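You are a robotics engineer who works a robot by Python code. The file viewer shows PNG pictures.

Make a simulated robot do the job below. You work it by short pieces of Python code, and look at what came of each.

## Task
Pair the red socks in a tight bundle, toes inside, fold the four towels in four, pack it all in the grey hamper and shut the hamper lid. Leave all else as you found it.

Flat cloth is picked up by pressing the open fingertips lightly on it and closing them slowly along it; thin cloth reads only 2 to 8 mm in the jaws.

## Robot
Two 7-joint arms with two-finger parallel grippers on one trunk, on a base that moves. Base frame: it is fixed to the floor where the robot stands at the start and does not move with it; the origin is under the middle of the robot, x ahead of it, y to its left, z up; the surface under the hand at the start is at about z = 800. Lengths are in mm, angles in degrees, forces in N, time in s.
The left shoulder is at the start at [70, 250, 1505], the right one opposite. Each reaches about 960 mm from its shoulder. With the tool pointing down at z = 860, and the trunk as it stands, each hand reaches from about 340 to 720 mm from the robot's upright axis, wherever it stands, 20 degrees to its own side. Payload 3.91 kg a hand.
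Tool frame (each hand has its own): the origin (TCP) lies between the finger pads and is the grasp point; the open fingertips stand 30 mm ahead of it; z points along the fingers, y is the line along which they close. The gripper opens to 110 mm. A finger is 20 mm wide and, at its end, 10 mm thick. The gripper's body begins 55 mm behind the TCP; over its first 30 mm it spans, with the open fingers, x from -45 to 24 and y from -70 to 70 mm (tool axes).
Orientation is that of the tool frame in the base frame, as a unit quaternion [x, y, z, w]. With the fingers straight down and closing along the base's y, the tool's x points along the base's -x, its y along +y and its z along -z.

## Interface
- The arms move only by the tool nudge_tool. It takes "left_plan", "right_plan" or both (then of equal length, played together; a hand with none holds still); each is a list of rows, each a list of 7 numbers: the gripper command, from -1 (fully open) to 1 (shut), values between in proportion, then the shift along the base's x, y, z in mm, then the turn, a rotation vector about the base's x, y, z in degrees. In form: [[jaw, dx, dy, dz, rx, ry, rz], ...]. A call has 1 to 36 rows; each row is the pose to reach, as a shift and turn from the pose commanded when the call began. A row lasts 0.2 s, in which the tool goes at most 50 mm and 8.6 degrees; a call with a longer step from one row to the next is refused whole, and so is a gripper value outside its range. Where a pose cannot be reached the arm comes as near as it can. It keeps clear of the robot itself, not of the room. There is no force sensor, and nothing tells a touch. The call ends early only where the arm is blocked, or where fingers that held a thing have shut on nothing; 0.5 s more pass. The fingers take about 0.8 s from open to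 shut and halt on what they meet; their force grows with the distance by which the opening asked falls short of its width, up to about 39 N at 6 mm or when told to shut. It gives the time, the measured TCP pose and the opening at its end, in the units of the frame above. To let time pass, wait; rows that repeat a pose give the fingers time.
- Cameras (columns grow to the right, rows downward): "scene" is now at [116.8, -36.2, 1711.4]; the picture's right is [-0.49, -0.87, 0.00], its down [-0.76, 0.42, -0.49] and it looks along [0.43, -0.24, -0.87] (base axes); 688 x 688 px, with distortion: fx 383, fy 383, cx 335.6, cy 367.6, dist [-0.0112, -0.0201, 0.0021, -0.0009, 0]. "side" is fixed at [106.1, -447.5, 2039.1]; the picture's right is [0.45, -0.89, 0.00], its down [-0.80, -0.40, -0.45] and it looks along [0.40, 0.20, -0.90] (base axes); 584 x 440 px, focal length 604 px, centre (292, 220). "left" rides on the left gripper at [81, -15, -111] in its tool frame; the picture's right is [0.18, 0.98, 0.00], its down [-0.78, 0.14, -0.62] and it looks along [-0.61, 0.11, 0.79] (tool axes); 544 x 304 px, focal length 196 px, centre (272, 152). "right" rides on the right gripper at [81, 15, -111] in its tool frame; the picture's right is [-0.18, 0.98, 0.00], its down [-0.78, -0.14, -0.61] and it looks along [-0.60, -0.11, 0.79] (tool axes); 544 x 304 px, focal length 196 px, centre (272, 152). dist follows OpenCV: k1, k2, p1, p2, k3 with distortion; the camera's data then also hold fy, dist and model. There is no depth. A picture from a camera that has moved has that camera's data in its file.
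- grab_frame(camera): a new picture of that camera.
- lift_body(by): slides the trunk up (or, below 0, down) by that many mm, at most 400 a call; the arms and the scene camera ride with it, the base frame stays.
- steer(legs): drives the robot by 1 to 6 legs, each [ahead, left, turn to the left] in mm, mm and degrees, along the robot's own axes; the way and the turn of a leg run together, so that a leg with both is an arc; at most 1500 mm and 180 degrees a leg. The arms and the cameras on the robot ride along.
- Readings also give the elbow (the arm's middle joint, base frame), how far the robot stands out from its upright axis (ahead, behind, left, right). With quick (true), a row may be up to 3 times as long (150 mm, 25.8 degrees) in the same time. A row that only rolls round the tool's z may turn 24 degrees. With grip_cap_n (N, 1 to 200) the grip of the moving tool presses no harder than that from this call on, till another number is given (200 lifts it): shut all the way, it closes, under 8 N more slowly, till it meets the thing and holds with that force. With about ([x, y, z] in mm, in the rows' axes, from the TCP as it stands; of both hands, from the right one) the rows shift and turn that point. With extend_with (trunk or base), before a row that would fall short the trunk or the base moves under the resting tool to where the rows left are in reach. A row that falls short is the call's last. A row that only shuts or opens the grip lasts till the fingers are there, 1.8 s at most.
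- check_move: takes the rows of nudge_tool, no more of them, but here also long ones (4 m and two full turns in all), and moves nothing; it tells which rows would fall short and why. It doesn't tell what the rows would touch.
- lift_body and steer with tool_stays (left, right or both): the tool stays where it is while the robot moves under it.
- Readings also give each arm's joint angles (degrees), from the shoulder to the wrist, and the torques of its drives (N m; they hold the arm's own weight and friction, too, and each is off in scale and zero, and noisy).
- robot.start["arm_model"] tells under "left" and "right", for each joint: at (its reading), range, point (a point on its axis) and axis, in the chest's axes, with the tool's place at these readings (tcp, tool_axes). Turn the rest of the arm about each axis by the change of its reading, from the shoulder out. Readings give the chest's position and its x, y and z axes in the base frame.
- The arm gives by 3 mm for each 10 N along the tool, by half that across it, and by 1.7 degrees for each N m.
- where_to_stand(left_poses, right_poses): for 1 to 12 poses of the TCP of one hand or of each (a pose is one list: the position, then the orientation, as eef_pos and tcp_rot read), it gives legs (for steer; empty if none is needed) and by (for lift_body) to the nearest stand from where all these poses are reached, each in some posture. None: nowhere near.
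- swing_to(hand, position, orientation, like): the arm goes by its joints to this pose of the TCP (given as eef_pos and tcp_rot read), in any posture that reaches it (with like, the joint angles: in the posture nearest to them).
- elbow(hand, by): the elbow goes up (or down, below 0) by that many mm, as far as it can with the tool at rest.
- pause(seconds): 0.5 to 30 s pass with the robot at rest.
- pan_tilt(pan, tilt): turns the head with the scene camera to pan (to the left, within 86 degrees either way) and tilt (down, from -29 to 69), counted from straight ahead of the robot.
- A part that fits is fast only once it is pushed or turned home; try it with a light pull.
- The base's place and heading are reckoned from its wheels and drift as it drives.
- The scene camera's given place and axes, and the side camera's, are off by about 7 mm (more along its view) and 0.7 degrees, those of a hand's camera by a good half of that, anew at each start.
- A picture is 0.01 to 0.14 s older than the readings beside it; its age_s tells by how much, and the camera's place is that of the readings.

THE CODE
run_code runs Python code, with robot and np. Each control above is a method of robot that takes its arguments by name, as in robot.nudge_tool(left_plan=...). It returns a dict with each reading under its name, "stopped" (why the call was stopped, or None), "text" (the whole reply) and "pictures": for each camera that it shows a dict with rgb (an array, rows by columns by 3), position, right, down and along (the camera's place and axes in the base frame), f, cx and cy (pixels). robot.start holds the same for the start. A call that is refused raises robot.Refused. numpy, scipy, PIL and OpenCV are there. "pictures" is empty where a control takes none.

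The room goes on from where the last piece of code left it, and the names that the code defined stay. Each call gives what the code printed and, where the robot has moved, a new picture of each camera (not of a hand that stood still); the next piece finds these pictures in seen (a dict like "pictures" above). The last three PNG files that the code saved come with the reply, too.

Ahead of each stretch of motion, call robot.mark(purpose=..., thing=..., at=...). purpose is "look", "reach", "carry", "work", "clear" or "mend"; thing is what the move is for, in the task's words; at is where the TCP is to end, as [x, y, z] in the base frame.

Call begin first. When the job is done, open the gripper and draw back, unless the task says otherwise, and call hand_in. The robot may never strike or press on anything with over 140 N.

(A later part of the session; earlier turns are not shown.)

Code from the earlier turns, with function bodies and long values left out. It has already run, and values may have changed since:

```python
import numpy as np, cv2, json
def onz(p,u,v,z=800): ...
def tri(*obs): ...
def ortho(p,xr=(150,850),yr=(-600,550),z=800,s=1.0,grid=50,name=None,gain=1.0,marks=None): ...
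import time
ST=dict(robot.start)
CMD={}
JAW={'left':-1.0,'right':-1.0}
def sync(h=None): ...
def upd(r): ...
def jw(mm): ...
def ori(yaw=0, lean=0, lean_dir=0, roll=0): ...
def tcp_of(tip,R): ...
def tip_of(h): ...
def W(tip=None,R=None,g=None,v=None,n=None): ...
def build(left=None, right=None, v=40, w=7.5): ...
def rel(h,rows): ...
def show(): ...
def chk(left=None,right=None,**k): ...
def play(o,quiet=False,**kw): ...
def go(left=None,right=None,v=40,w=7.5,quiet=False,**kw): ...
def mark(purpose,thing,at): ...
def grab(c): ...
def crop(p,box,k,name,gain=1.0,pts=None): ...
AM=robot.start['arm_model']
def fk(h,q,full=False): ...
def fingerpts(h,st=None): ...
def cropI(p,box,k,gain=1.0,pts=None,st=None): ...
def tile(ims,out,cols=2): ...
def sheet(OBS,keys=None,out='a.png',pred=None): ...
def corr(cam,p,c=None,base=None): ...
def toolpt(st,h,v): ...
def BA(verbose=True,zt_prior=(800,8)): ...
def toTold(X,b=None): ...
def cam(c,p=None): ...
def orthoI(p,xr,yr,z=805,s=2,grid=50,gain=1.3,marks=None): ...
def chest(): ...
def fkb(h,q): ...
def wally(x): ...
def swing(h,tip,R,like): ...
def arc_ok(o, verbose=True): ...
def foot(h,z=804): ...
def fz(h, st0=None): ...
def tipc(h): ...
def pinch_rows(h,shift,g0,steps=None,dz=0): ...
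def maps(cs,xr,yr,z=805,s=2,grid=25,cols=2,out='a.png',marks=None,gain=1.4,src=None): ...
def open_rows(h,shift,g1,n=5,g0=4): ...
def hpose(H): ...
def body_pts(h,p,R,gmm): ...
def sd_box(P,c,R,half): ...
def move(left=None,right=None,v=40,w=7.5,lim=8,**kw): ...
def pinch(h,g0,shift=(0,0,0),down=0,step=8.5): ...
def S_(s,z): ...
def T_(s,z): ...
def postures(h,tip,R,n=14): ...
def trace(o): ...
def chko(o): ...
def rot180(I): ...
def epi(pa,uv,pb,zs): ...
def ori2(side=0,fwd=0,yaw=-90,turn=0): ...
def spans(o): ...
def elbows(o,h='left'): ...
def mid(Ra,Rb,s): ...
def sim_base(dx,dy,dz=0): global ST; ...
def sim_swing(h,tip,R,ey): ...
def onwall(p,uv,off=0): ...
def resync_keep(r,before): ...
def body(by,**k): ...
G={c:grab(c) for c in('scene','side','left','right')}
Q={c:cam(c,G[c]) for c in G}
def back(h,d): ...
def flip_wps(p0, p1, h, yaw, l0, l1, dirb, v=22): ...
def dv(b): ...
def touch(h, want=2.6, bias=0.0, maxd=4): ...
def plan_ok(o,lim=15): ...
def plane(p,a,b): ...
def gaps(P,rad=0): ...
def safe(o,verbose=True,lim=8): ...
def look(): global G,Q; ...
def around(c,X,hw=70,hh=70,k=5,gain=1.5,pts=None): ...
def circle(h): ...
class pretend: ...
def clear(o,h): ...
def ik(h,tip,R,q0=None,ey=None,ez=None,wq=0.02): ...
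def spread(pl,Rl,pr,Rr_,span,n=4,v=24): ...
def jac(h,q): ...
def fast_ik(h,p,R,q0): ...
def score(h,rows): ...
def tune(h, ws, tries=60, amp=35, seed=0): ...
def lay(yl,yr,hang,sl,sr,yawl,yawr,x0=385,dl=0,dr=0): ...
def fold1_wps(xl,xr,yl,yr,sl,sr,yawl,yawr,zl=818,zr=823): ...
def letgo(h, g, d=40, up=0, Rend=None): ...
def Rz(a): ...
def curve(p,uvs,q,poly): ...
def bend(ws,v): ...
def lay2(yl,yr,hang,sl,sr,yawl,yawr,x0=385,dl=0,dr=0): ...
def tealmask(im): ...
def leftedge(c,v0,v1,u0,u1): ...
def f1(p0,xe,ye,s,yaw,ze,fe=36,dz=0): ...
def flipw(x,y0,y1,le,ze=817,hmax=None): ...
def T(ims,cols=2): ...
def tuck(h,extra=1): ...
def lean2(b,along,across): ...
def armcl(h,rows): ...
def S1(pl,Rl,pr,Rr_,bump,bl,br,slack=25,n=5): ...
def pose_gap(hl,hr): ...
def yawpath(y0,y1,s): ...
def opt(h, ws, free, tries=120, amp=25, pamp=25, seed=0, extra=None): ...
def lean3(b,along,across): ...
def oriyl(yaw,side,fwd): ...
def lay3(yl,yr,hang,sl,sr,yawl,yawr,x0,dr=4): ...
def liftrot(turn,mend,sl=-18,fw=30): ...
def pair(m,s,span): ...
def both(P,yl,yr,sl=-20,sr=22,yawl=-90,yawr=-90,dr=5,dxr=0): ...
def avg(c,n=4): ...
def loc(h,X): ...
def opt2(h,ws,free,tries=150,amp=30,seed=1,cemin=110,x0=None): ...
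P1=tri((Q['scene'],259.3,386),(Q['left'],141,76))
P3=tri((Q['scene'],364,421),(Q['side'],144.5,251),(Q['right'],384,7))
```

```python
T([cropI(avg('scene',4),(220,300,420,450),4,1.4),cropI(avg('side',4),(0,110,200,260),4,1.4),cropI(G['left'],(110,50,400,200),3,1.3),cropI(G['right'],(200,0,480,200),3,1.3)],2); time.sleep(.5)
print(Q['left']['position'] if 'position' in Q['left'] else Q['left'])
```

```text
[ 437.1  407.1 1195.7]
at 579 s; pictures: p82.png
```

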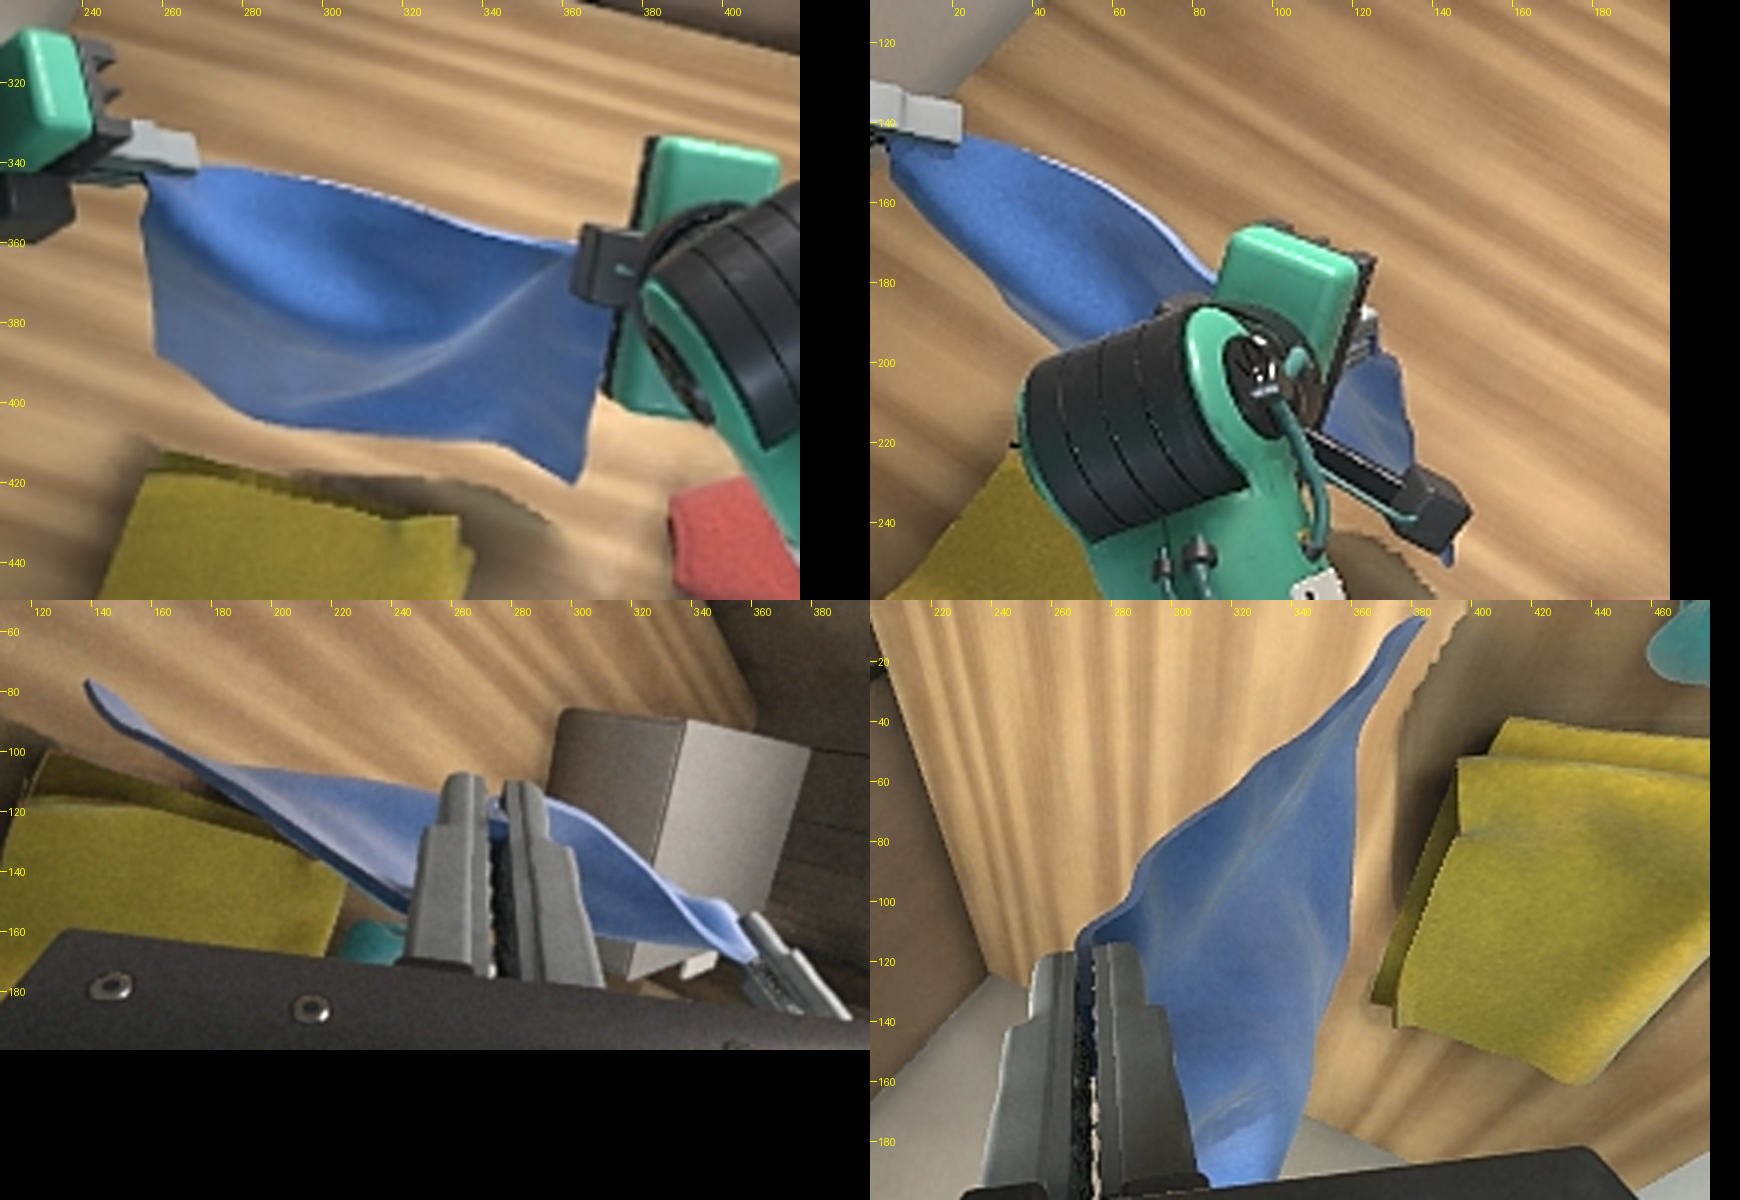

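```python
PB=[(560,1090,35,30),(640,1078,32,24),(600,1052,26,22),(545,1036,18,26),(490,1012,9,26),(440,975,1,26),(405,930,-6,22)]
def layB(yl=308,yr=82,sl=-30,sr=(14,10,8,6,4,2,2),yawl=-146):
    L=[W([x,yl,z-14],ori2(sl,f*.9+2,yawl),v=v) for x,z,f,v in PB]
    R_=[W([x,yr,z],ori2(s,f,90),v=v) for (x,z,f,v),s in zip(PB,sr)]
    return L,R_
L,R_=layB(); o=build(L,R_)
for h in o: print(h,len(o[h]),armcl(h,o[h]))
print(plan_ok(o))
```

```text
left 19 {'cl': 65, 'ce': 62, 'err': np.float64(0.6), 'jm': np.float64(7.2), 'q6': 73, 'tot': 180, 'sw': 26, 'el': array([  46.,  439., 1119.]), 'q': array([  14.,   17.,  -16.,   82.,   50.,  -92., -140.])}
right 19 {'cl': 132, 'ce': 160, 'err': np.float64(1.2), 'jm': np.float64(6.1), 'q6': 78, 'tot': 169, 'sw': 9, 'el': array([ 141., -157., 1105.]), 'q': array([  15.,   -0.,  -31.,   87.,   13., -103.,  -50.])}
left 19 rows; elbow end [  46.5  438.5 1118.6] y range 419.0 446.0 ik err 0.0 q4 70.0 107.0 q6 -92.0 q7 -155.0 -140.0 {}
right 19 rows; elbow end [ 141.5 -156.6 1105.5] y range -223.0 -157.0 ik err 0.0 q4 84.0 115.0 q6 -104.0 q7 -55.0 -49.0 {}
check: every row is in reach
True
at 579 s; pictures: scene, side
```

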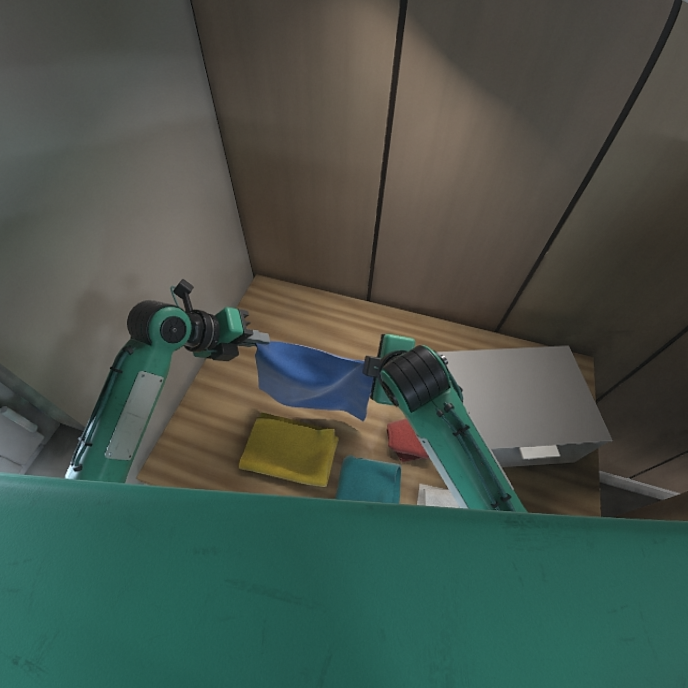

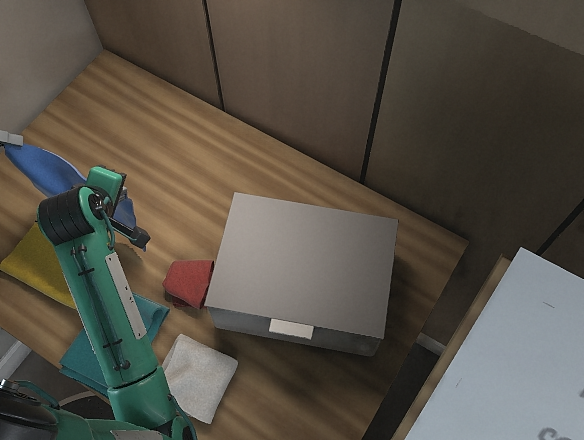

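```python
print(AM['left']['range'])
import copy
class Sim:
    def __enter__(s):
        s.a=copy.deepcopy({k:v for k,v in ST.items() if k not in('pictures',)}); s.c=dict(CMD); s.j=dict(JAW); return s
    def __exit__(s,*a):
        for k,v in s.a.items(): ST[k]=v
        CMD.update(s.c); JAW.update(s.j)
    def run(s,o):
        for h in o:
            r=armcl(h,o[h]); ST[h+'_joint angles']=list(r['q']); CMD[h]=o[h][-1][:2]; JAW[h]=o[h][-1][2]; print('  ',h,len(o[h]),r)
    def trunk(s,dz,stay=True):
        for k in range(5):
            ST['chest position']=list(np.array(ST['chest position'])+[0,0,dz/5])
            if stay:
                for h in('left','right'):
                    q,e,pts=fast_ik(h,*CMD[h],np.array(ST[h+'_joint angles'],float)); ST[h+'_joint angles']=list(q)
        if not stay:
            for h in('left','right'): CMD[h]=(CMD[h][0]+[0,0,dz],CMD[h][1])
        for h in('left','right'): print('  trunk',h,armcl(h,[(*CMD[h],JAW[h])]))
def foldB(xf,yl=308,yr=82,bl=10,br=28):
    p0=tipc('right') if False else None
    xl,xr=xf-10,xf-24
    L=[W([440,yl,912],ori2(-31,-4,-146),v=26),W([440+(xl-440)*.55,yl,886],ori2(-33,-bl*.7,-146),v=24),W([xl-6,yl,846],ori2(-35,-bl,-146),v=18),W([xl,yl,820],ori2(-35,-bl,-146),v=12)]
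    R_=[W([436,yr,922],ori2(2,-br*.5,90),v=26),W([436+(xr-436)*.55,yr,894],ori2(2,-br*.8,90),v=24),W([xr-6,yr,852],ori2(2,-br,90),v=18),W([xr,yr,825],ori2(2,-br,90),v=12)]
    return L,R_
with Sim() as s:
    s.run(build(*layB())); s.trunk(-100); o2=build(*foldB(555)); print(safe(o2)); s.run(o2)
with Sim() as s:
    s.trunk(-100); s.run(build(*layB())); o2=build(*foldB(555)); print(safe(o2)); s.run(o2)
print(ST['chest position'],ST['left_joint angles'])
```

```text
[[-66.0, 170.0], [-23.0, 147.0], [-147.0, 147.0], [2.0, 144.0], [-164.0, 164.0], [-115.0, 115.0], [-172.0, 172.0]]
   left 19 {'cl': 65, 'ce': 62, 'err': np.float64(0.6), 'jm': np.float64(7.2), 'q6': 73, 'tot': 180, 'sw': 26, 'el': array([  46.,  439., 1119.]), 'q': array([  14.,   17.,  -16.,   82.,   50.,  -92., -140.])}
   right 19 {'cl': 132, 'ce': 160, 'err': np.float64(1.2), 'jm': np.float64(6.1), 'q6': 78, 'tot': 169, 'sw': 9, 'el': array([ 141., -157., 1105.]), 'q': array([  15.,   -0.,  -31.,   87.,   13., -103.,  -50.])}
  trunk left {'cl': 28, 'ce': 3, 'err': np.float64(0.0), 'jm': np.float64(0.0), 'q6': 103, 'tot': 0, 'sw': 25, 'el': array([  56.,  452., 1026.]), 'q': array([  16.,   19.,  -13.,   95.,   53., -103., -131.])}
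  trunk right {'cl': 103, 'ce': 86, 'err': np.float64(0.1), 'jm': np.float64(0.9), 'q6': 105, 'tot': 4, 'sw': 41, 'el': array([ 262., -248., 1072.]), 'q': array([  34.,   16.,  -54.,   98.,   44., -105.,  -24.])}
left 10 rows; elbow end [ 222.9  400.2 1103.9] y range 400.0 447.0 ik err 0.0 q4 36.0 89.0 q6 -102.0 q7 -152.0 -132.0 {'arm-sill': (32, 0), 'upper-sill': (22, 0), 'elbow-sill': (7, 0)}
right 10 rows; elbow end [ 337.7 -103.2 1152.7] y range -236.0 -103.0 ik err 0.0 q4 26.0 90.0 q6 -105.0 q7 -59.0 -27.0 {'hand-hamper': (40, 9)}
NOT SAFE
False
   left 10 {'cl': 32, 'ce': 7, 'err': np.float64(0.0), 'jm': np.float64(7.2), 'q6': 89, 'tot': 136, 'sw': 21, 'el': array([ 223.,  400., 1104.]), 'q': array([  42.,    8.,  -18.,   36.,   52.,  -89., -152.])}
   right 10 {'cl': 40, 'ce': 86, 'err': np.float64(0.0), 'jm': np.float64(8.4), 'q6': 94, 'tot': 172, 'sw': 44, 'el': array([ 338., -103., 1153.]), 'q': array([ 52.,  -3., -52.,  26.,  56., -94., -59.])}
  trunk left {'cl': 20, 'ce': -5, 'err': np.float64(0.0), 'jm': np.float64(0.0), 'q6': 88, 'tot': 0, 'sw': 23, 'el': array([  41.,  462., 1026.]), 'q': array([  14.,   21.,   -8.,  120.,   50.,  -88., -136.])}
  trunk right {'cl': 153, 'ce': 147, 'err': np.float64(0.0), 'jm': np.float64(0.0), 'q6': 101, 'tot': 0, 'sw': 15, 'el': array([ 152., -200., 1008.]), 'q': array([  16.,    6.,  -33.,  127.,    1., -101.,  -51.])}
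   left 19 {'cl': 20, 'ce': -5, 'err': np.float64(1.0), 'jm': np.float64(6.9), 'q6': 83, 'tot': 186, 'sw': 26, 'el': array([  56.,  455., 1027.]), 'q': array([  16.,   20.,  -14.,   95.,   54., -102., -130.])}
   right 19 {'cl': 102, 'ce': 77, 'err': np.float64(1.0), 'jm': np.float64(11.0), 'q6': 91, 'tot': 264, 'sw': 43, 'el': array([ 270., -253., 1079.]), 'q': array([  36.,   17.,  -56.,   98.,   46., -104.,  -22.])}
left 10 rows; elbow end [ 222.9  401.7 1104.4] y range 402.0 452.0 ik err 0.0 q4 36.0 89.0 q6 -102.0 q7 -152.0 -132.0 {'arm-sill': (28, 0), 'upper-sill': (18, 0), 'elbow-sill': (3, 0)}
right 10 rows; elbow end [ 338.2 -103.7 1153.2] y range -239.0 -104.0 ik err 0.0 q4 26.0 90.0 q6 -105.0 q7 -59.0 -26.0 {'hand-hamper': (40, 9)}
NOT SAFE
False
   left 10 {'cl': 28, 'ce': 3, 'err': np.float64(0.0), 'jm': np.float64(7.2), 'q6': 89, 'tot': 136, 'sw': 22, 'el': array([ 223.,  402., 1104.]), 'q': array([  42.,    9.,  -19.,   36.,   53.,  -89., -152.])}
   right 10 {'cl': 40, 'ce': 86, 'err': np.float64(0.0), 'jm': np.float64(8.4), 'q6': 94, 'tot': 173, 'sw': 45, 'el': array([ 338., -104., 1153.]), 'q': array([ 52.,  -3., -53.,  26.,  57., -94., -59.])}
[-75.7, 51.5, 1486.4] [5.2, 19.8, -9.4, 113.2, 47.2, -76.1, -145.9]
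at 579 s; pictures: none, as the robot has not moved
```

```python
L,R_=layB(yawl=-144); o=build(L,R_)
mark('work','blue towel: lay it flat for the first fold',o['right'][-1][0])
if safe(o): play(o)
look()
T([cropI(avg('scene',3),(220,270,440,450),4,1.4),cropI(avg('side',3),(0,70,240,290),3,1.4),cropI(G['left'],(0,0,544,304),1.5,1.3) if False else cropI(G['left'],(60,0,480,220),2,1.3),cropI(G['right'],(60,0,480,220),2,1.3)],2); time.sleep(.5)
```

```text
left 19 rows; elbow end [  46.3  436.3 1117.8] y range 417.0 445.0 ik err 0.0 q4 70.0 107.0 q6 -92.0 q7 -153.0 -138.0 {}
right 19 rows; elbow end [ 141.5 -156.6 1105.5] y range -223.0 -157.0 ik err 0.0 q4 84.0 115.0 q6 -104.0 q7 -55.0 -49.0 {}
rows 19 t 582.8 wall 5
left tip [404.6 308.6 916.4] err [-0.4  0.7  0.4] w 3.4 elb [43.1, 436.7, 1116.8] q [12.9, 17.5, -14.9, 83.2, 50.1, -92.2, -137.9]
right tip [405.8  82.8 930.5] err [0.7 0.8 0.5] w 3.1 elb [139.1, -157.9, 1103.0] q [14.5, -0.4, -30.9, 87.8, 12.4, -103.5, -49.7]
at 583 s; pictures: scene, right, left, side, p83.png
```

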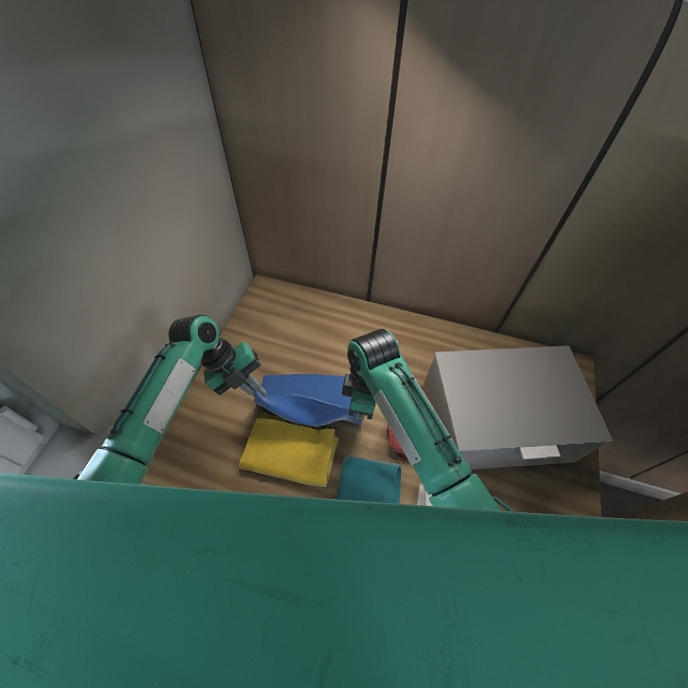

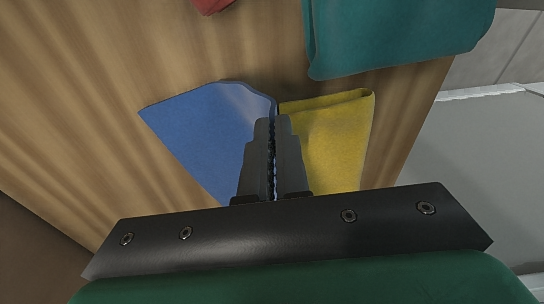

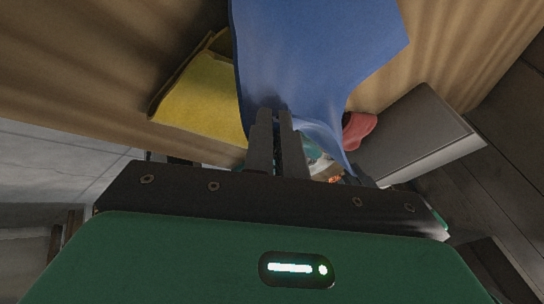

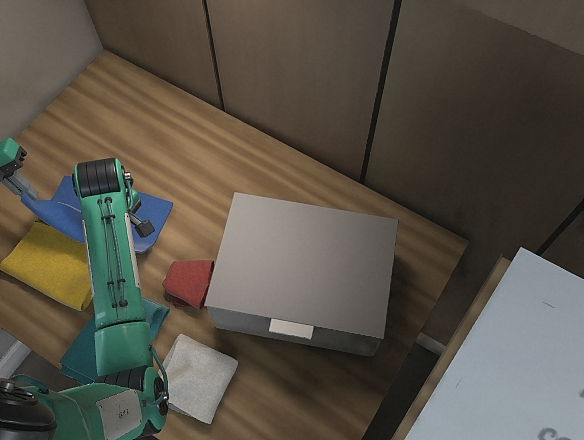

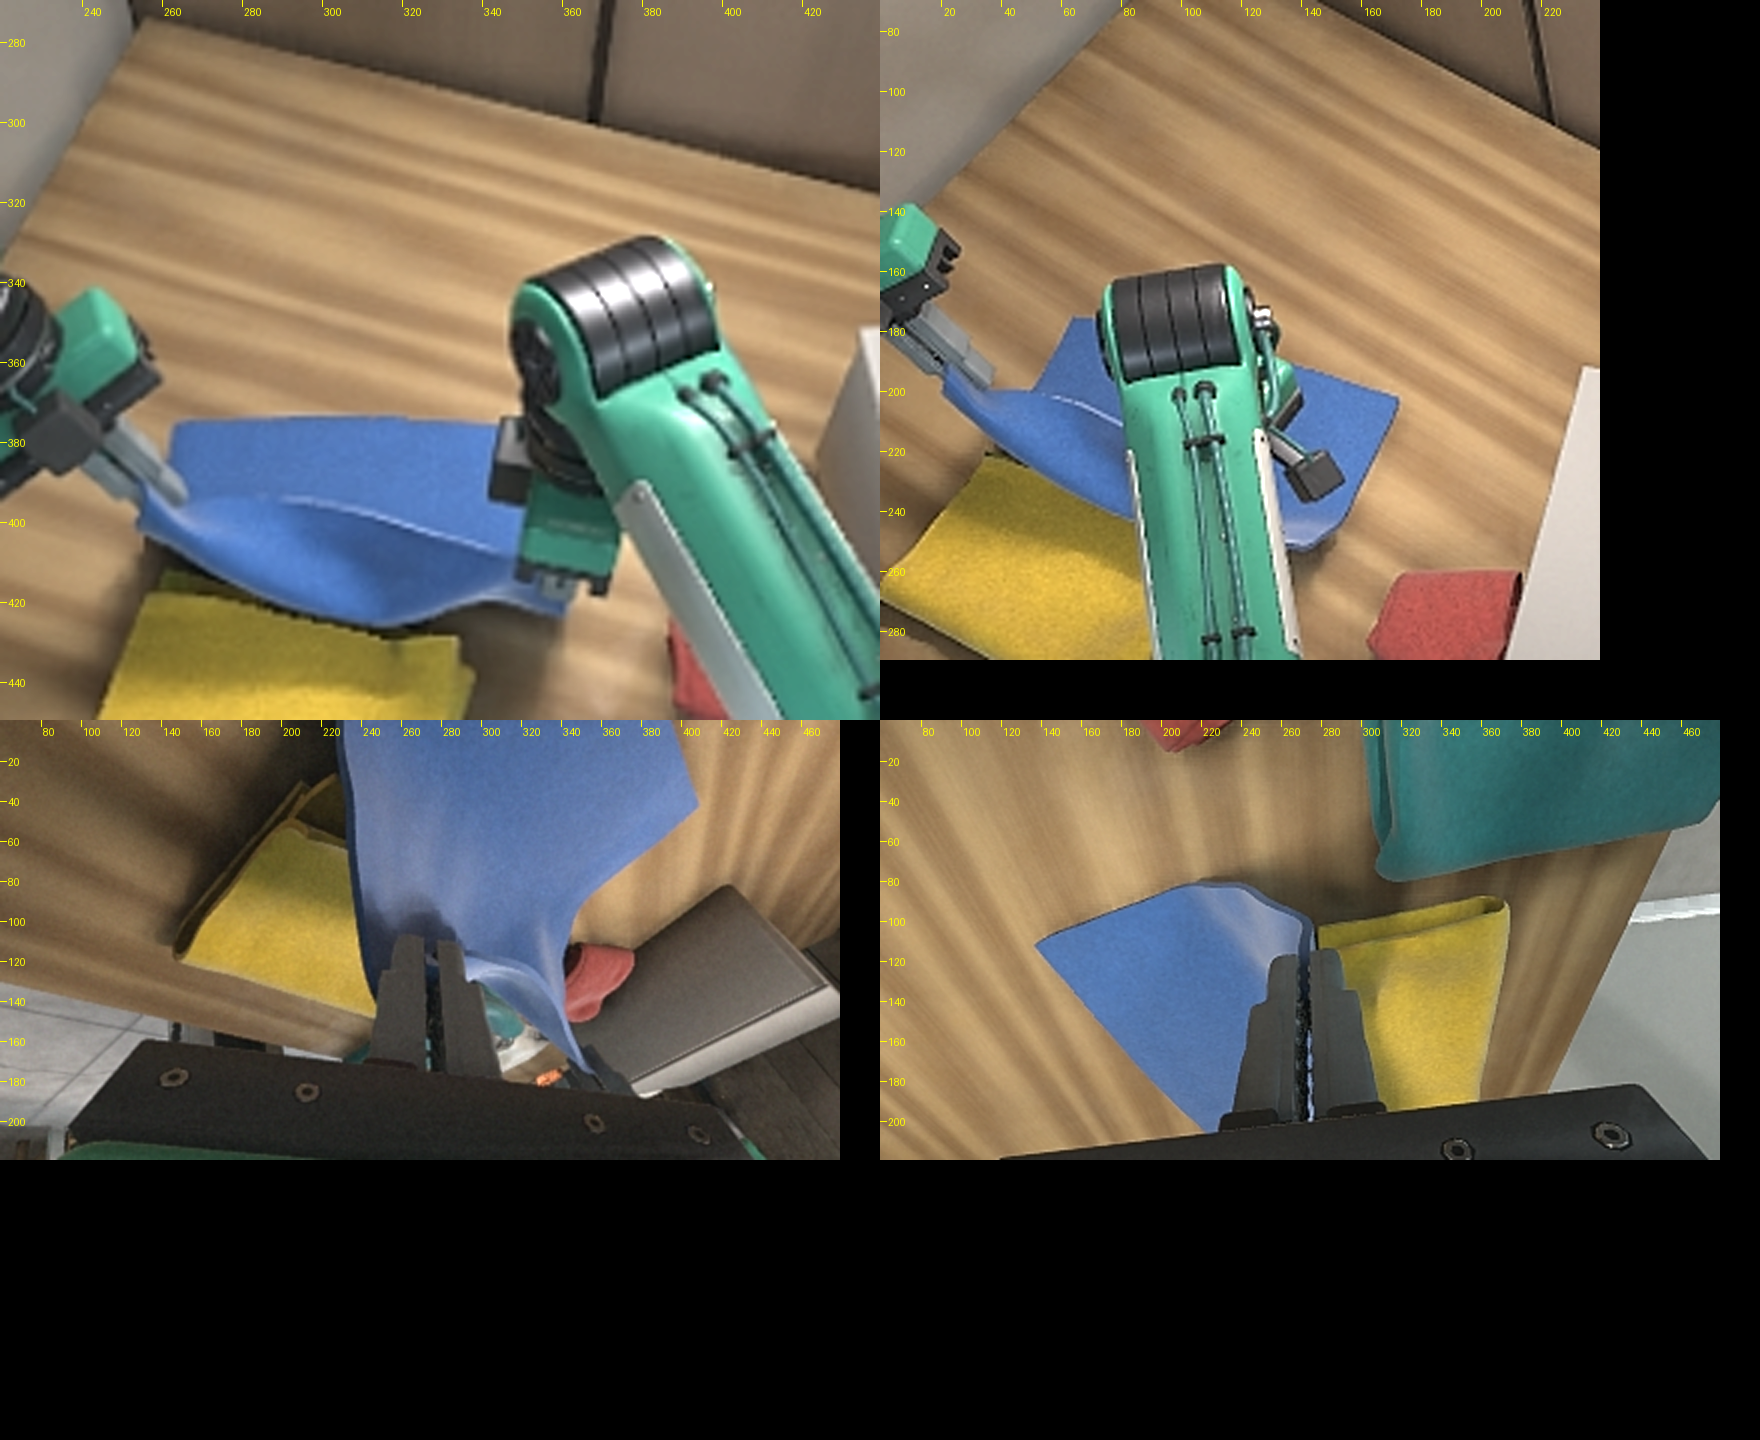

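```python
print('L',onz(Q['scene'],262.5,375.3,803),onz(Q['side'],64,175,803),tri((Q['scene'],262.5,375.3),(Q['side'],64,175)))
print('R',onz(Q['side'],172.5,202,803),onz(Q['right'],137,112,803),onz(Q['left'],408,43,803))
print('R edge',onz(Q['side'],154,242,803),onz(Q['right'],205,84,803),onz(Q['left'],355,83,803))
print('L edge',onz(Q['side'],50,200,803),onz(Q['scene'],261,385,803))
print('mid',onz(Q['scene'],300,373.6,803),onz(Q['scene'],342,375.5,803),onz(Q['side'],137,191,803))
T([orthoI(Q['scene'],(380,640),(-20,380),803,2,20,1.4),orthoI(Q['side'],(380,640),(-20,380),803,2,20,1.4)],1); time.sleep(.5)
```

```text
L [522.3 364.1 803. ] [521.8 364.5 803. ] (array([521.3, 363.5, 804.6]), [0.1, 0.1])
R [574.3  97.3 803. ] [581.1  95.6 803. ] [565.3 105.6 803. ]
R edge [469.6  80.9 803. ] [479.9  78.7 803. ] [477.3  99.5 803. ]
L edge [452.5 353.3 803. ] [492.5 358.9 803. ]
mid [549.  265.5 803. ] [567.3 151.8 803. ] [562.3 186.5 803. ]
at 583 s; pictures: p84.png
```

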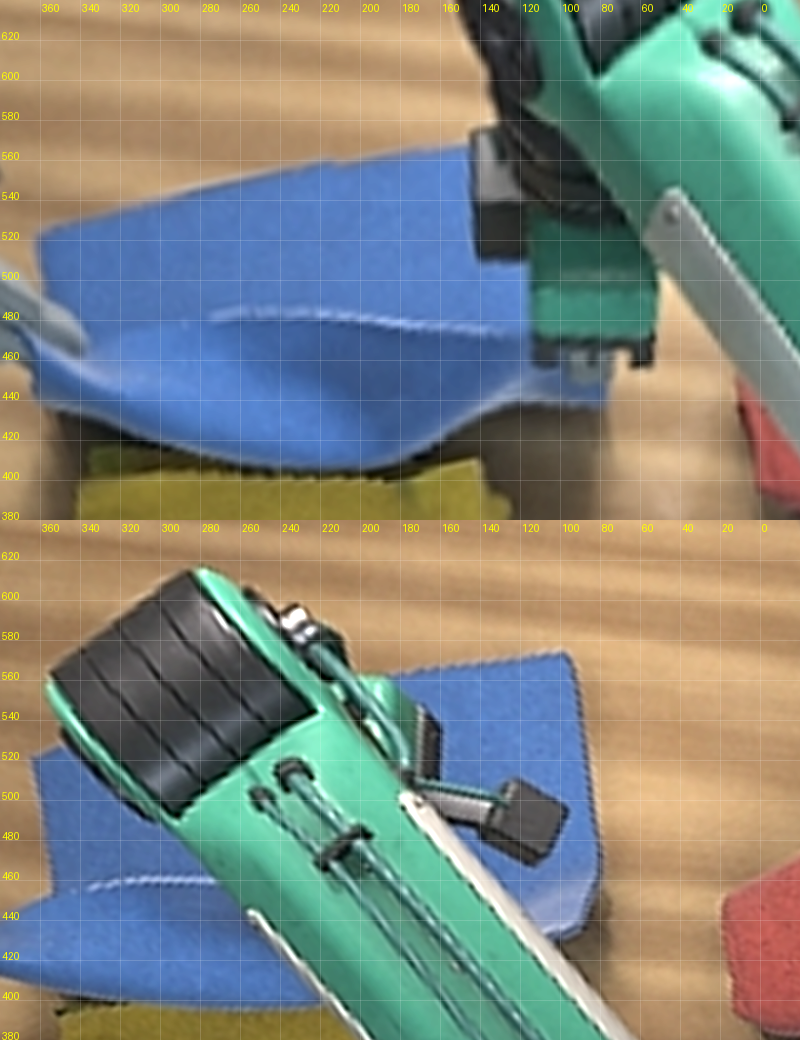

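```python
u=dv(10); cl_=np.array([522,364,0.]); cr_=np.array([574,97,0.]); e=(cr_-cl_)/np.linalg.norm(cr_-cl_)
tl=cl_+30*e-12*u; tr=cr_-10*e-26*u; print(tl,tr)
Z=lambda p,z:np.array([p[0],p[1],z])
def fA(bl=6,br=24,sl=-29):
    L=[W(Z(tl-78*u,908),ori2(sl,-2,-146,3),v=24),W(Z(tl-42*u,886),ori2(sl,-bl*.7,-148,6),v=20)]
    R_=[W(Z(tr-92*u,920),ori2(2,-13,90,4),v=24),W(Z(tr-52*u,897),ori2(2,-17,90,8),v=20)]
    return L,R_
def fB(bl=6,br=24,sl=-29):
    L=[W(Z(tl-16*u,853),ori2(sl,-bl,-150,8),v=18),W(Z(tl-6*u,824),ori2(sl,-bl,-150,8),v=13)]
    R_=[W(Z(tr-21*u,860),ori2(2,-br+2,90,10),v=18),W(Z(tr-8*u,829),ori2(2,-br,90,10),v=13)]
    return L,R_
for dz in(-70,-90):
  with Sim() as s:
    o1=build(*fA()); print(safe(o1)); s.run(o1); s.trunk(dz); o2=build(*fB()); print(safe(o2)); s.run(o2)
```

```text
[515.9 332.5   0. ] [546.5 102.3   0. ]
left 5 rows; elbow end [ 111.3  425.1 1135.1] y range 425.0 437.0 ik err 0.0 q4 64.0 80.0 q6 -91.0 q7 -144.0 -139.0 {}
right 5 rows; elbow end [ 252.2 -102.7 1167.3] y range -145.0 -103.0 ik err 0.0 q4 51.0 81.0 q6 -104.0 q7 -64.0 -53.0 {}
True
   left 5 {'cl': 55, 'ce': 68, 'err': np.float64(0.5), 'jm': np.float64(5.3), 'q6': 86, 'tot': 48, 'sw': 24, 'el': array([ 111.,  425., 1135.]), 'q': array([  23.,   14.,  -16.,   64.,   48.,  -86., -144.])}
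   right 5 {'cl': 92, 'ce': 162, 'err': np.float64(0.0), 'jm': np.float64(8.3), 'q6': 98, 'tot': 93, 'sw': 13, 'el': array([ 252., -103., 1167.]), 'q': array([ 34.,  -6., -28.,  51.,  20., -98., -64.])}
  trunk left {'cl': 49, 'ce': 29, 'err': np.float64(0.0), 'jm': np.float64(0.0), 'q6': 94, 'tot': 0, 'sw': 24, 'el': array([ 107.,  437., 1067.]), 'q': array([  23.,   16.,  -15.,   75.,   49.,  -94., -137.])}
  trunk right {'cl': 92, 'ce': 102, 'err': np.float64(0.6), 'jm': np.float64(2.9), 'q6': 106, 'tot': 10, 'sw': 26, 'el': array([ 277., -145., 1108.]), 'q': array([  37.,    1.,  -39.,   63.,   35., -106.,  -54.])}
left 6 rows; elbow end [ 151.5  419.9 1084.2] y range 420.0 434.0 ik err 0.0 q4 55.0 71.0 q6 -92.0 q7 -146.0 -139.0 {'elbow-sill': (33, 0)}
right 6 rows; elbow end [ 336.2  -33.9 1214.8] y range -125.0 -34.0 ik err 2.8 q4 7.0 55.0 q6 -104.0 q7 -74.0 -59.0 {}
True
   left 6 {'cl': 45, 'ce': 33, 'err': np.float64(0.5), 'jm': np.float64(4.2), 'q6': 86, 'tot': 50, 'sw': 23, 'el': array([ 151.,  420., 1084.]), 'q': array([  30.,   13.,  -16.,   55.,   48.,  -86., -146.])}
   right 6 {'cl': 67, 'ce': 107, 'err': np.float64(3.5), 'jm': np.float64(11.6), 'q6': 86, 'tot': 126, 'sw': 26, 'el': array([ 337.,  -33., 1216.]), 'q': array([ 55., -13., -36.,   9.,  34., -86., -74.])}
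left 5 rows; elbow end [ 111.3  425.1 1135.1] y range 425.0 437.0 ik err 0.0 q4 64.0 80.0 q6 -91.0 q7 -144.0 -139.0 {}
right 5 rows; elbow end [ 252.2 -102.7 1167.3] y range -145.0 -103.0 ik err 0.0 q4 51.0 81.0 q6 -104.0 q7 -64.0 -53.0 {}
True
   left 5 {'cl': 55, 'ce': 68, 'err': np.float64(0.5), 'jm': np.float64(5.3), 'q6': 86, 'tot': 48, 'sw': 24, 'el': array([ 111.,  425., 1135.]), 'q': array([  23.,   14.,  -16.,   64.,   48.,  -86., -144.])}
   right 5 {'cl': 92, 'ce': 162, 'err': np.float64(0.0), 'jm': np.float64(8.3), 'q6': 98, 'tot': 93, 'sw': 13, 'el': array([ 252., -103., 1167.]), 'q': array([ 34.,  -6., -28.,  51.,  20., -98., -64.])}
  trunk left {'cl': 40, 'ce': 18, 'err': np.float64(0.0), 'jm': np.float64(0.0), 'q6': 96, 'tot': 0, 'sw': 24, 'el': array([ 108.,  440., 1049.]), 'q': array([  23.,   16.,  -14.,   78.,   50.,  -96., -135.])}
  trunk right {'cl': 92, 'ce': 91, 'err': np.float64(0.5), 'jm': np.float64(2.4), 'q6': 105, 'tot': 9, 'sw': 34, 'el': array([ 295., -165., 1102.]), 'q': array([  41.,    5.,  -46.,   66.,   43., -105.,  -50.])}
left 6 rows; elbow end [ 148.   424.1 1063.6] y range 424.0 437.0 ik err 0.0 q4 59.0 74.0 q6 -95.0 q7 -144.0 -137.0 {'arm-sill': (39, 0), 'upper-sill': (36, 0), 'elbow-sill': (21, 0)}
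right 6 rows; elbow end [ 332.4  -65.4 1169.5] y range -145.0 -65.0 ik err 0.0 q4 21.0 58.0 q6 -105.0 q7 -69.0 -54.0 {}
NOT SAFE
False
   left 6 {'cl': 40, 'ce': 21, 'err': np.float64(0.4), 'jm': np.float64(4.0), 'q6': 88, 'tot': 47, 'sw': 23, 'el': array([ 148.,  424., 1063.]), 'q': array([  29.,   13.,  -16.,   59.,   48.,  -88., -144.])}
   right 6 {'cl': 67, 'ce': 93, 'err': np.float64(0.1), 'jm': np.float64(8.6), 'q6': 92, 'tot': 105, 'sw': 34, 'el': array([ 332.,  -66., 1169.]), 'q': array([ 53.,  -9., -44.,  21.,  42., -92., -69.])}
at 583 s; pictures: none, as the robot has not moved
```

```python
o1=build(*fA(br=18))
mark('work','blue towel: first fold, edge onto edge',tcp_of(Z(tr,825),ori2(2,-18,90,10)))
if safe(o1) and play(o1):
    body(-65,tool_stays='both'); show()
    o2=build(*fB(br=18)); print(plan_ok(o2))
```

```text
left 5 rows; elbow end [ 111.3  425.1 1135.1] y range 425.0 437.0 ik err 0.0 q4 64.0 80.0 q6 -91.0 q7 -144.0 -139.0 {}
right 5 rows; elbow end [ 252.2 -102.7 1167.3] y range -145.0 -103.0 ik err 0.0 q4 51.0 81.0 q6 -104.0 q7 -64.0 -53.0 {}
rows 5 t 585.3 wall 3
left tip [475.5 326.3 885.4] err [ 1.   1.1 -0.6] w 3.4 elb [108.0, 427.1, 1136.1] q [22.8, 14.8, -16.6, 65.2, 48.9, -85.5, -143.4]
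right tip [495.7  93.9 898. ] err [0.5 0.6 1. ] w 3.1 elb [250.0, -107.1, 1165.1] q [33.5, -5.4, -28.6, 52.4, 20.5, -99.0, -63.7]
None [-73.9, 52.6, 1420.7]
left tip [475.6 326.2 886.2] err [1.1 1.  0.2] w 3.4 elb [104.2, 436.1, 1071.9] q [22.5, 16.1, -14.8, 75.7, 49.4, -93.4, -137.2]
right tip [495.7  94.2 898. ] err [0.5 0.9 1. ] w 3.1 elb [250.1, -113.1, 1098.2] q [33.2, -4.7, -27.3, 63.3, 20.8, -109.1, -61.3]
left 6 rows; elbow end [ 152.4  419.7 1089.1] y range 420.0 434.0 ik err 0.0 q4 55.0 71.0 q6 -92.0 q7 -146.0 -139.0 {'elbow-sill': (36, 0)}
right 6 rows; elbow end [ 302.1  -69.9 1155.5] y range -106.0 -70.0 ik err 0.0 q4 30.0 57.0 q6 -105.0 q7 -70.0 -63.0 {}
check: every row is in reach
True
at 587 s; pictures: scene, right, left, side
```

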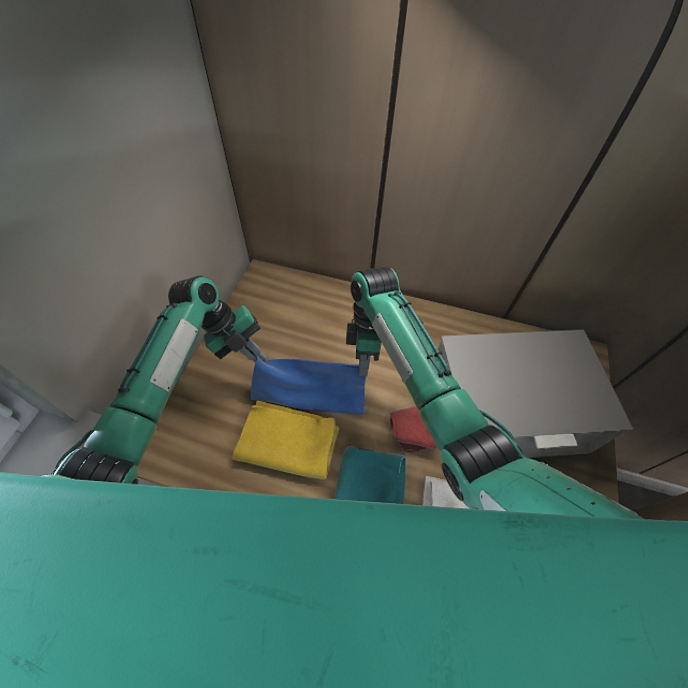

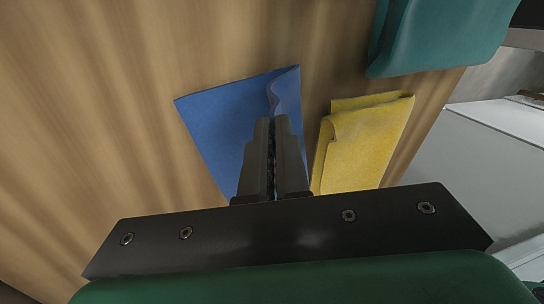

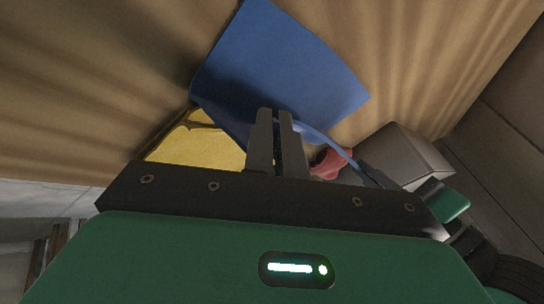

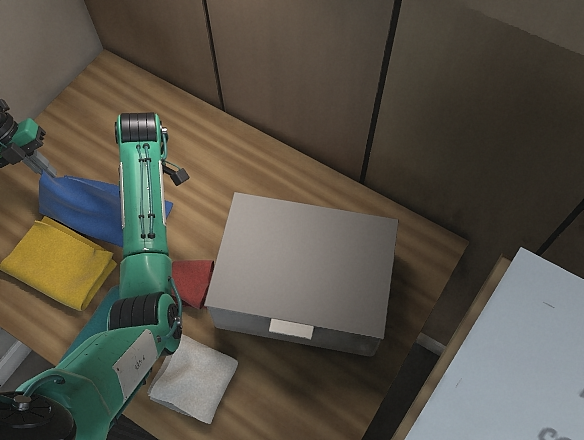

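```python
play(o2); look()
T([cropI(avg('scene',3),(220,300,420,450),4,1.4),cropI(avg('side',3),(10,120,210,270),4,1.4),cropI(G['left'],(100,0,440,200),2,1.4),cropI(G['right'],(120,20,420,220),2,1.4)],2); time.sleep(.5)
```

```text
rows 6 t 589.6 wall 5
left tip [510.3 332.1 824.3] err [0.3 0.7 0.3] w 3.4 elb [148.1, 420.9, 1088.2] q [29.0, 13.1, -16.7, 56.2, 48.9, -85.2, -145.6]
right tip [539.8 102.2 829.1] err [1.2 1.3 0.1] w 3.1 elb [298.0, -74.0, 1149.9] q [44.0, -9.3, -27.6, 32.3, 21.3, -91.8, -69.6]
at 590 s; pictures: scene, right, left, side, p85.png
```

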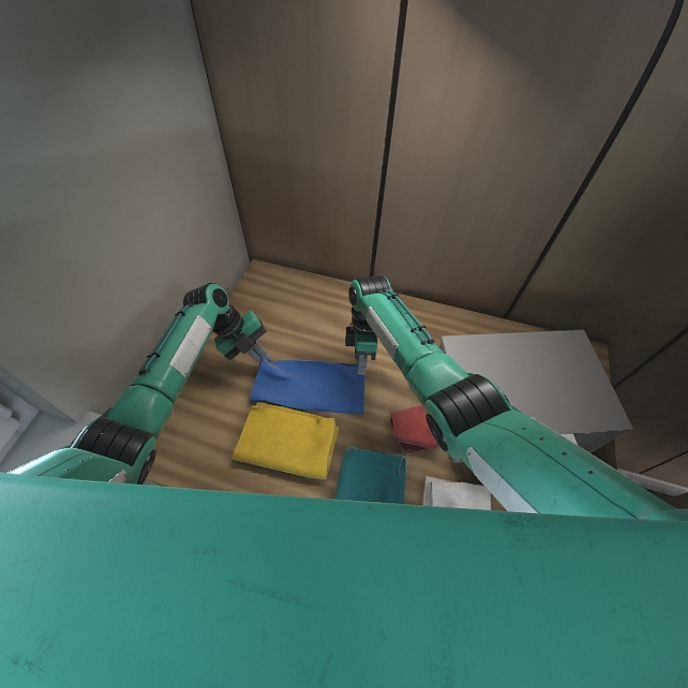

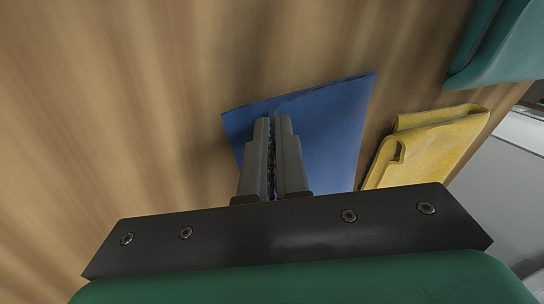

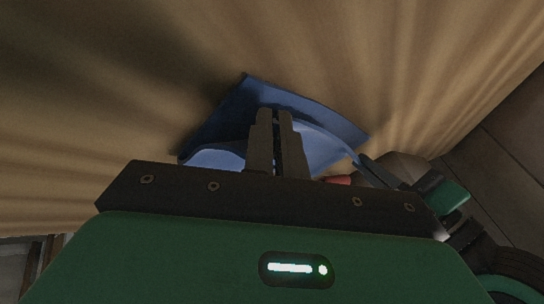

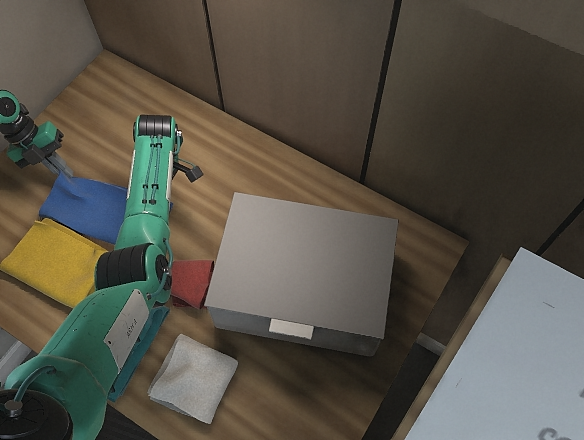

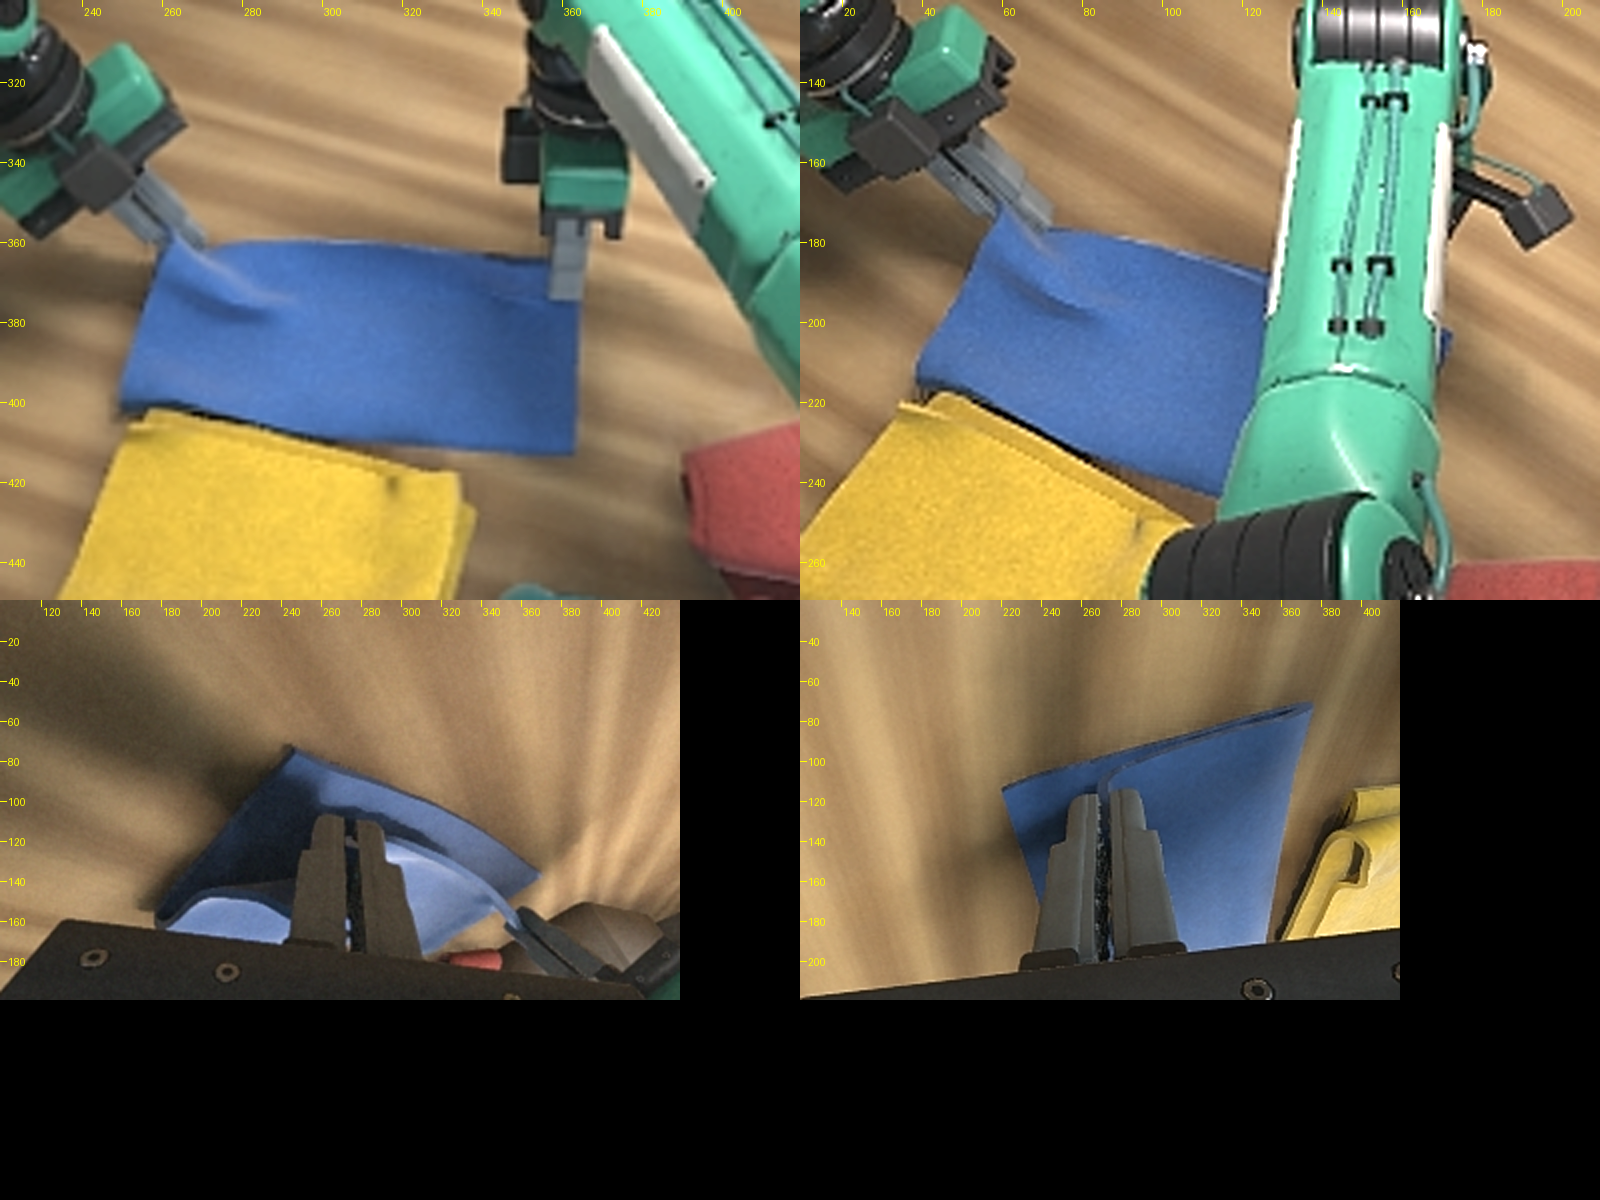

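```python
fr=onz(Q['scene'],363,413,806); print('fold R',fr,onz(Q['right'],375,71,806),'corner R',onz(Q['right'],220,113.5,803))
print('fold L',tri((Q['scene'],249.3,400),(Q['side'],38.5,212)),onz(Q['left'],177,158,808),'corner L',onz(Q['left'],246,73,803))
print('held corner L',tri((Q['scene'],263.5,356.5),(Q['side'],60.5,170)))
print('mid fold',onz(Q['scene'],305,409,806),onz(Q['side'],100,238,806))
print('held edge mid',tri((Q['scene'],300,359),(Q['side'],100,180)))
print(np.linalg.norm(fr[:2]-cr_[:2]))
```

```text
fold R [437.   76.2 806. ] [436.2  75.4 806. ] corner R [576.   96.3 803. ]
fold L (array([411.8, 350.5, 812.6]), [1.5, 1.5]) [410.3 354.3 808. ] corner L [519.3 368.1 803. ]
held corner L (array([506.8, 336.5, 865.9]), [1.3, 1.3])
mid fold [418.3 213.9 806. ] [423.2 192.8 806. ]
held edge mid (array([531.5, 253.7, 845.5]), [2.0, 2.0])
138.5243160111714
at 590 s; pictures: none, as the robot has not moved
```

```python
pl=tipc('left')+[0,0,-4]; pr=tipc('right')+6*u+[0,0,-5]+1.5*e
Rl=CMD['left'][1]; Rr=CMD['right'][1]
L=[W(pl,v=8,n=1)]+letgo('left',26,34,up=6)(pl,3.4); L[-1]['tip']=L[-1]['tip']+14*u
R_=[W(pr,v=8,n=1)]+letgo('right',22,26,up=8)(pr,3.1)
L+= [W([505,352,890],ori(-160,14,-80),g=45,v=20),W([486,346,885],ori(-166,8,-80),g=57,v=10)]
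R_+=[W([520,70,940],ori2(2,-4,90,10),v=34),W([470,-40,1020],ori2(2,12,90,12),v=42)]
L+= [W([478,342,870],ori(-169,5,-80),g=57,v=10)]; R_+=[W([400,-190,1040],ori2(2,30,90,16),g=30,v=42)]
o=build(L,R_); print(plan_ok(o))
for h in o: print(armcl(h,o[h]))
```

```text
left 17 rows; elbow end [ 118.3  462.8 1087. ] y range 416.0 465.0 ik err 0.0 q4 53.0 80.0 q6 -91.0 q7 -151.0 -145.0 {'hand-wall': (34, 4), 'arm-wall': (41, 4), 'upper-sill': (38, 16), 'elbow-wall': (41, 12), 'elbow-sill': (23, 16)}
right 17 rows; elbow end [  51.3 -500.4 1177.5] y range -500.0 -62.0 ik err 0.0 q4 25.0 135.0 q6 -106.0 q7 -71.0 -50.0 {'arm-easel': (-43, 16), 'upper-easel': (-53, 16), 'elbow-easel': (-68, 16)}
NOT SAFE
False
{'cl': 34, 'ce': 23, 'err': np.float64(1.6), 'jm': np.float64(6.3), 'q6': 84, 'tot': 101, 'sw': 36, 'el': array([ 118.,  463., 1087.]), 'q': array([  26.,   20.,  -32.,   80.,   34.,  -91., -151.])}
{'cl': -43, 'ce': -68, 'err': np.float64(0.4), 'jm': np.float64(12.2), 'q6': 74, 'tot': 376, 'sw': 63, 'el': array([  52., -501., 1178.]), 'q': array([ -9.,  53., -14., 135.,  33., -74., -55.])}
at 590 s; pictures: none, as the robot has not moved
```

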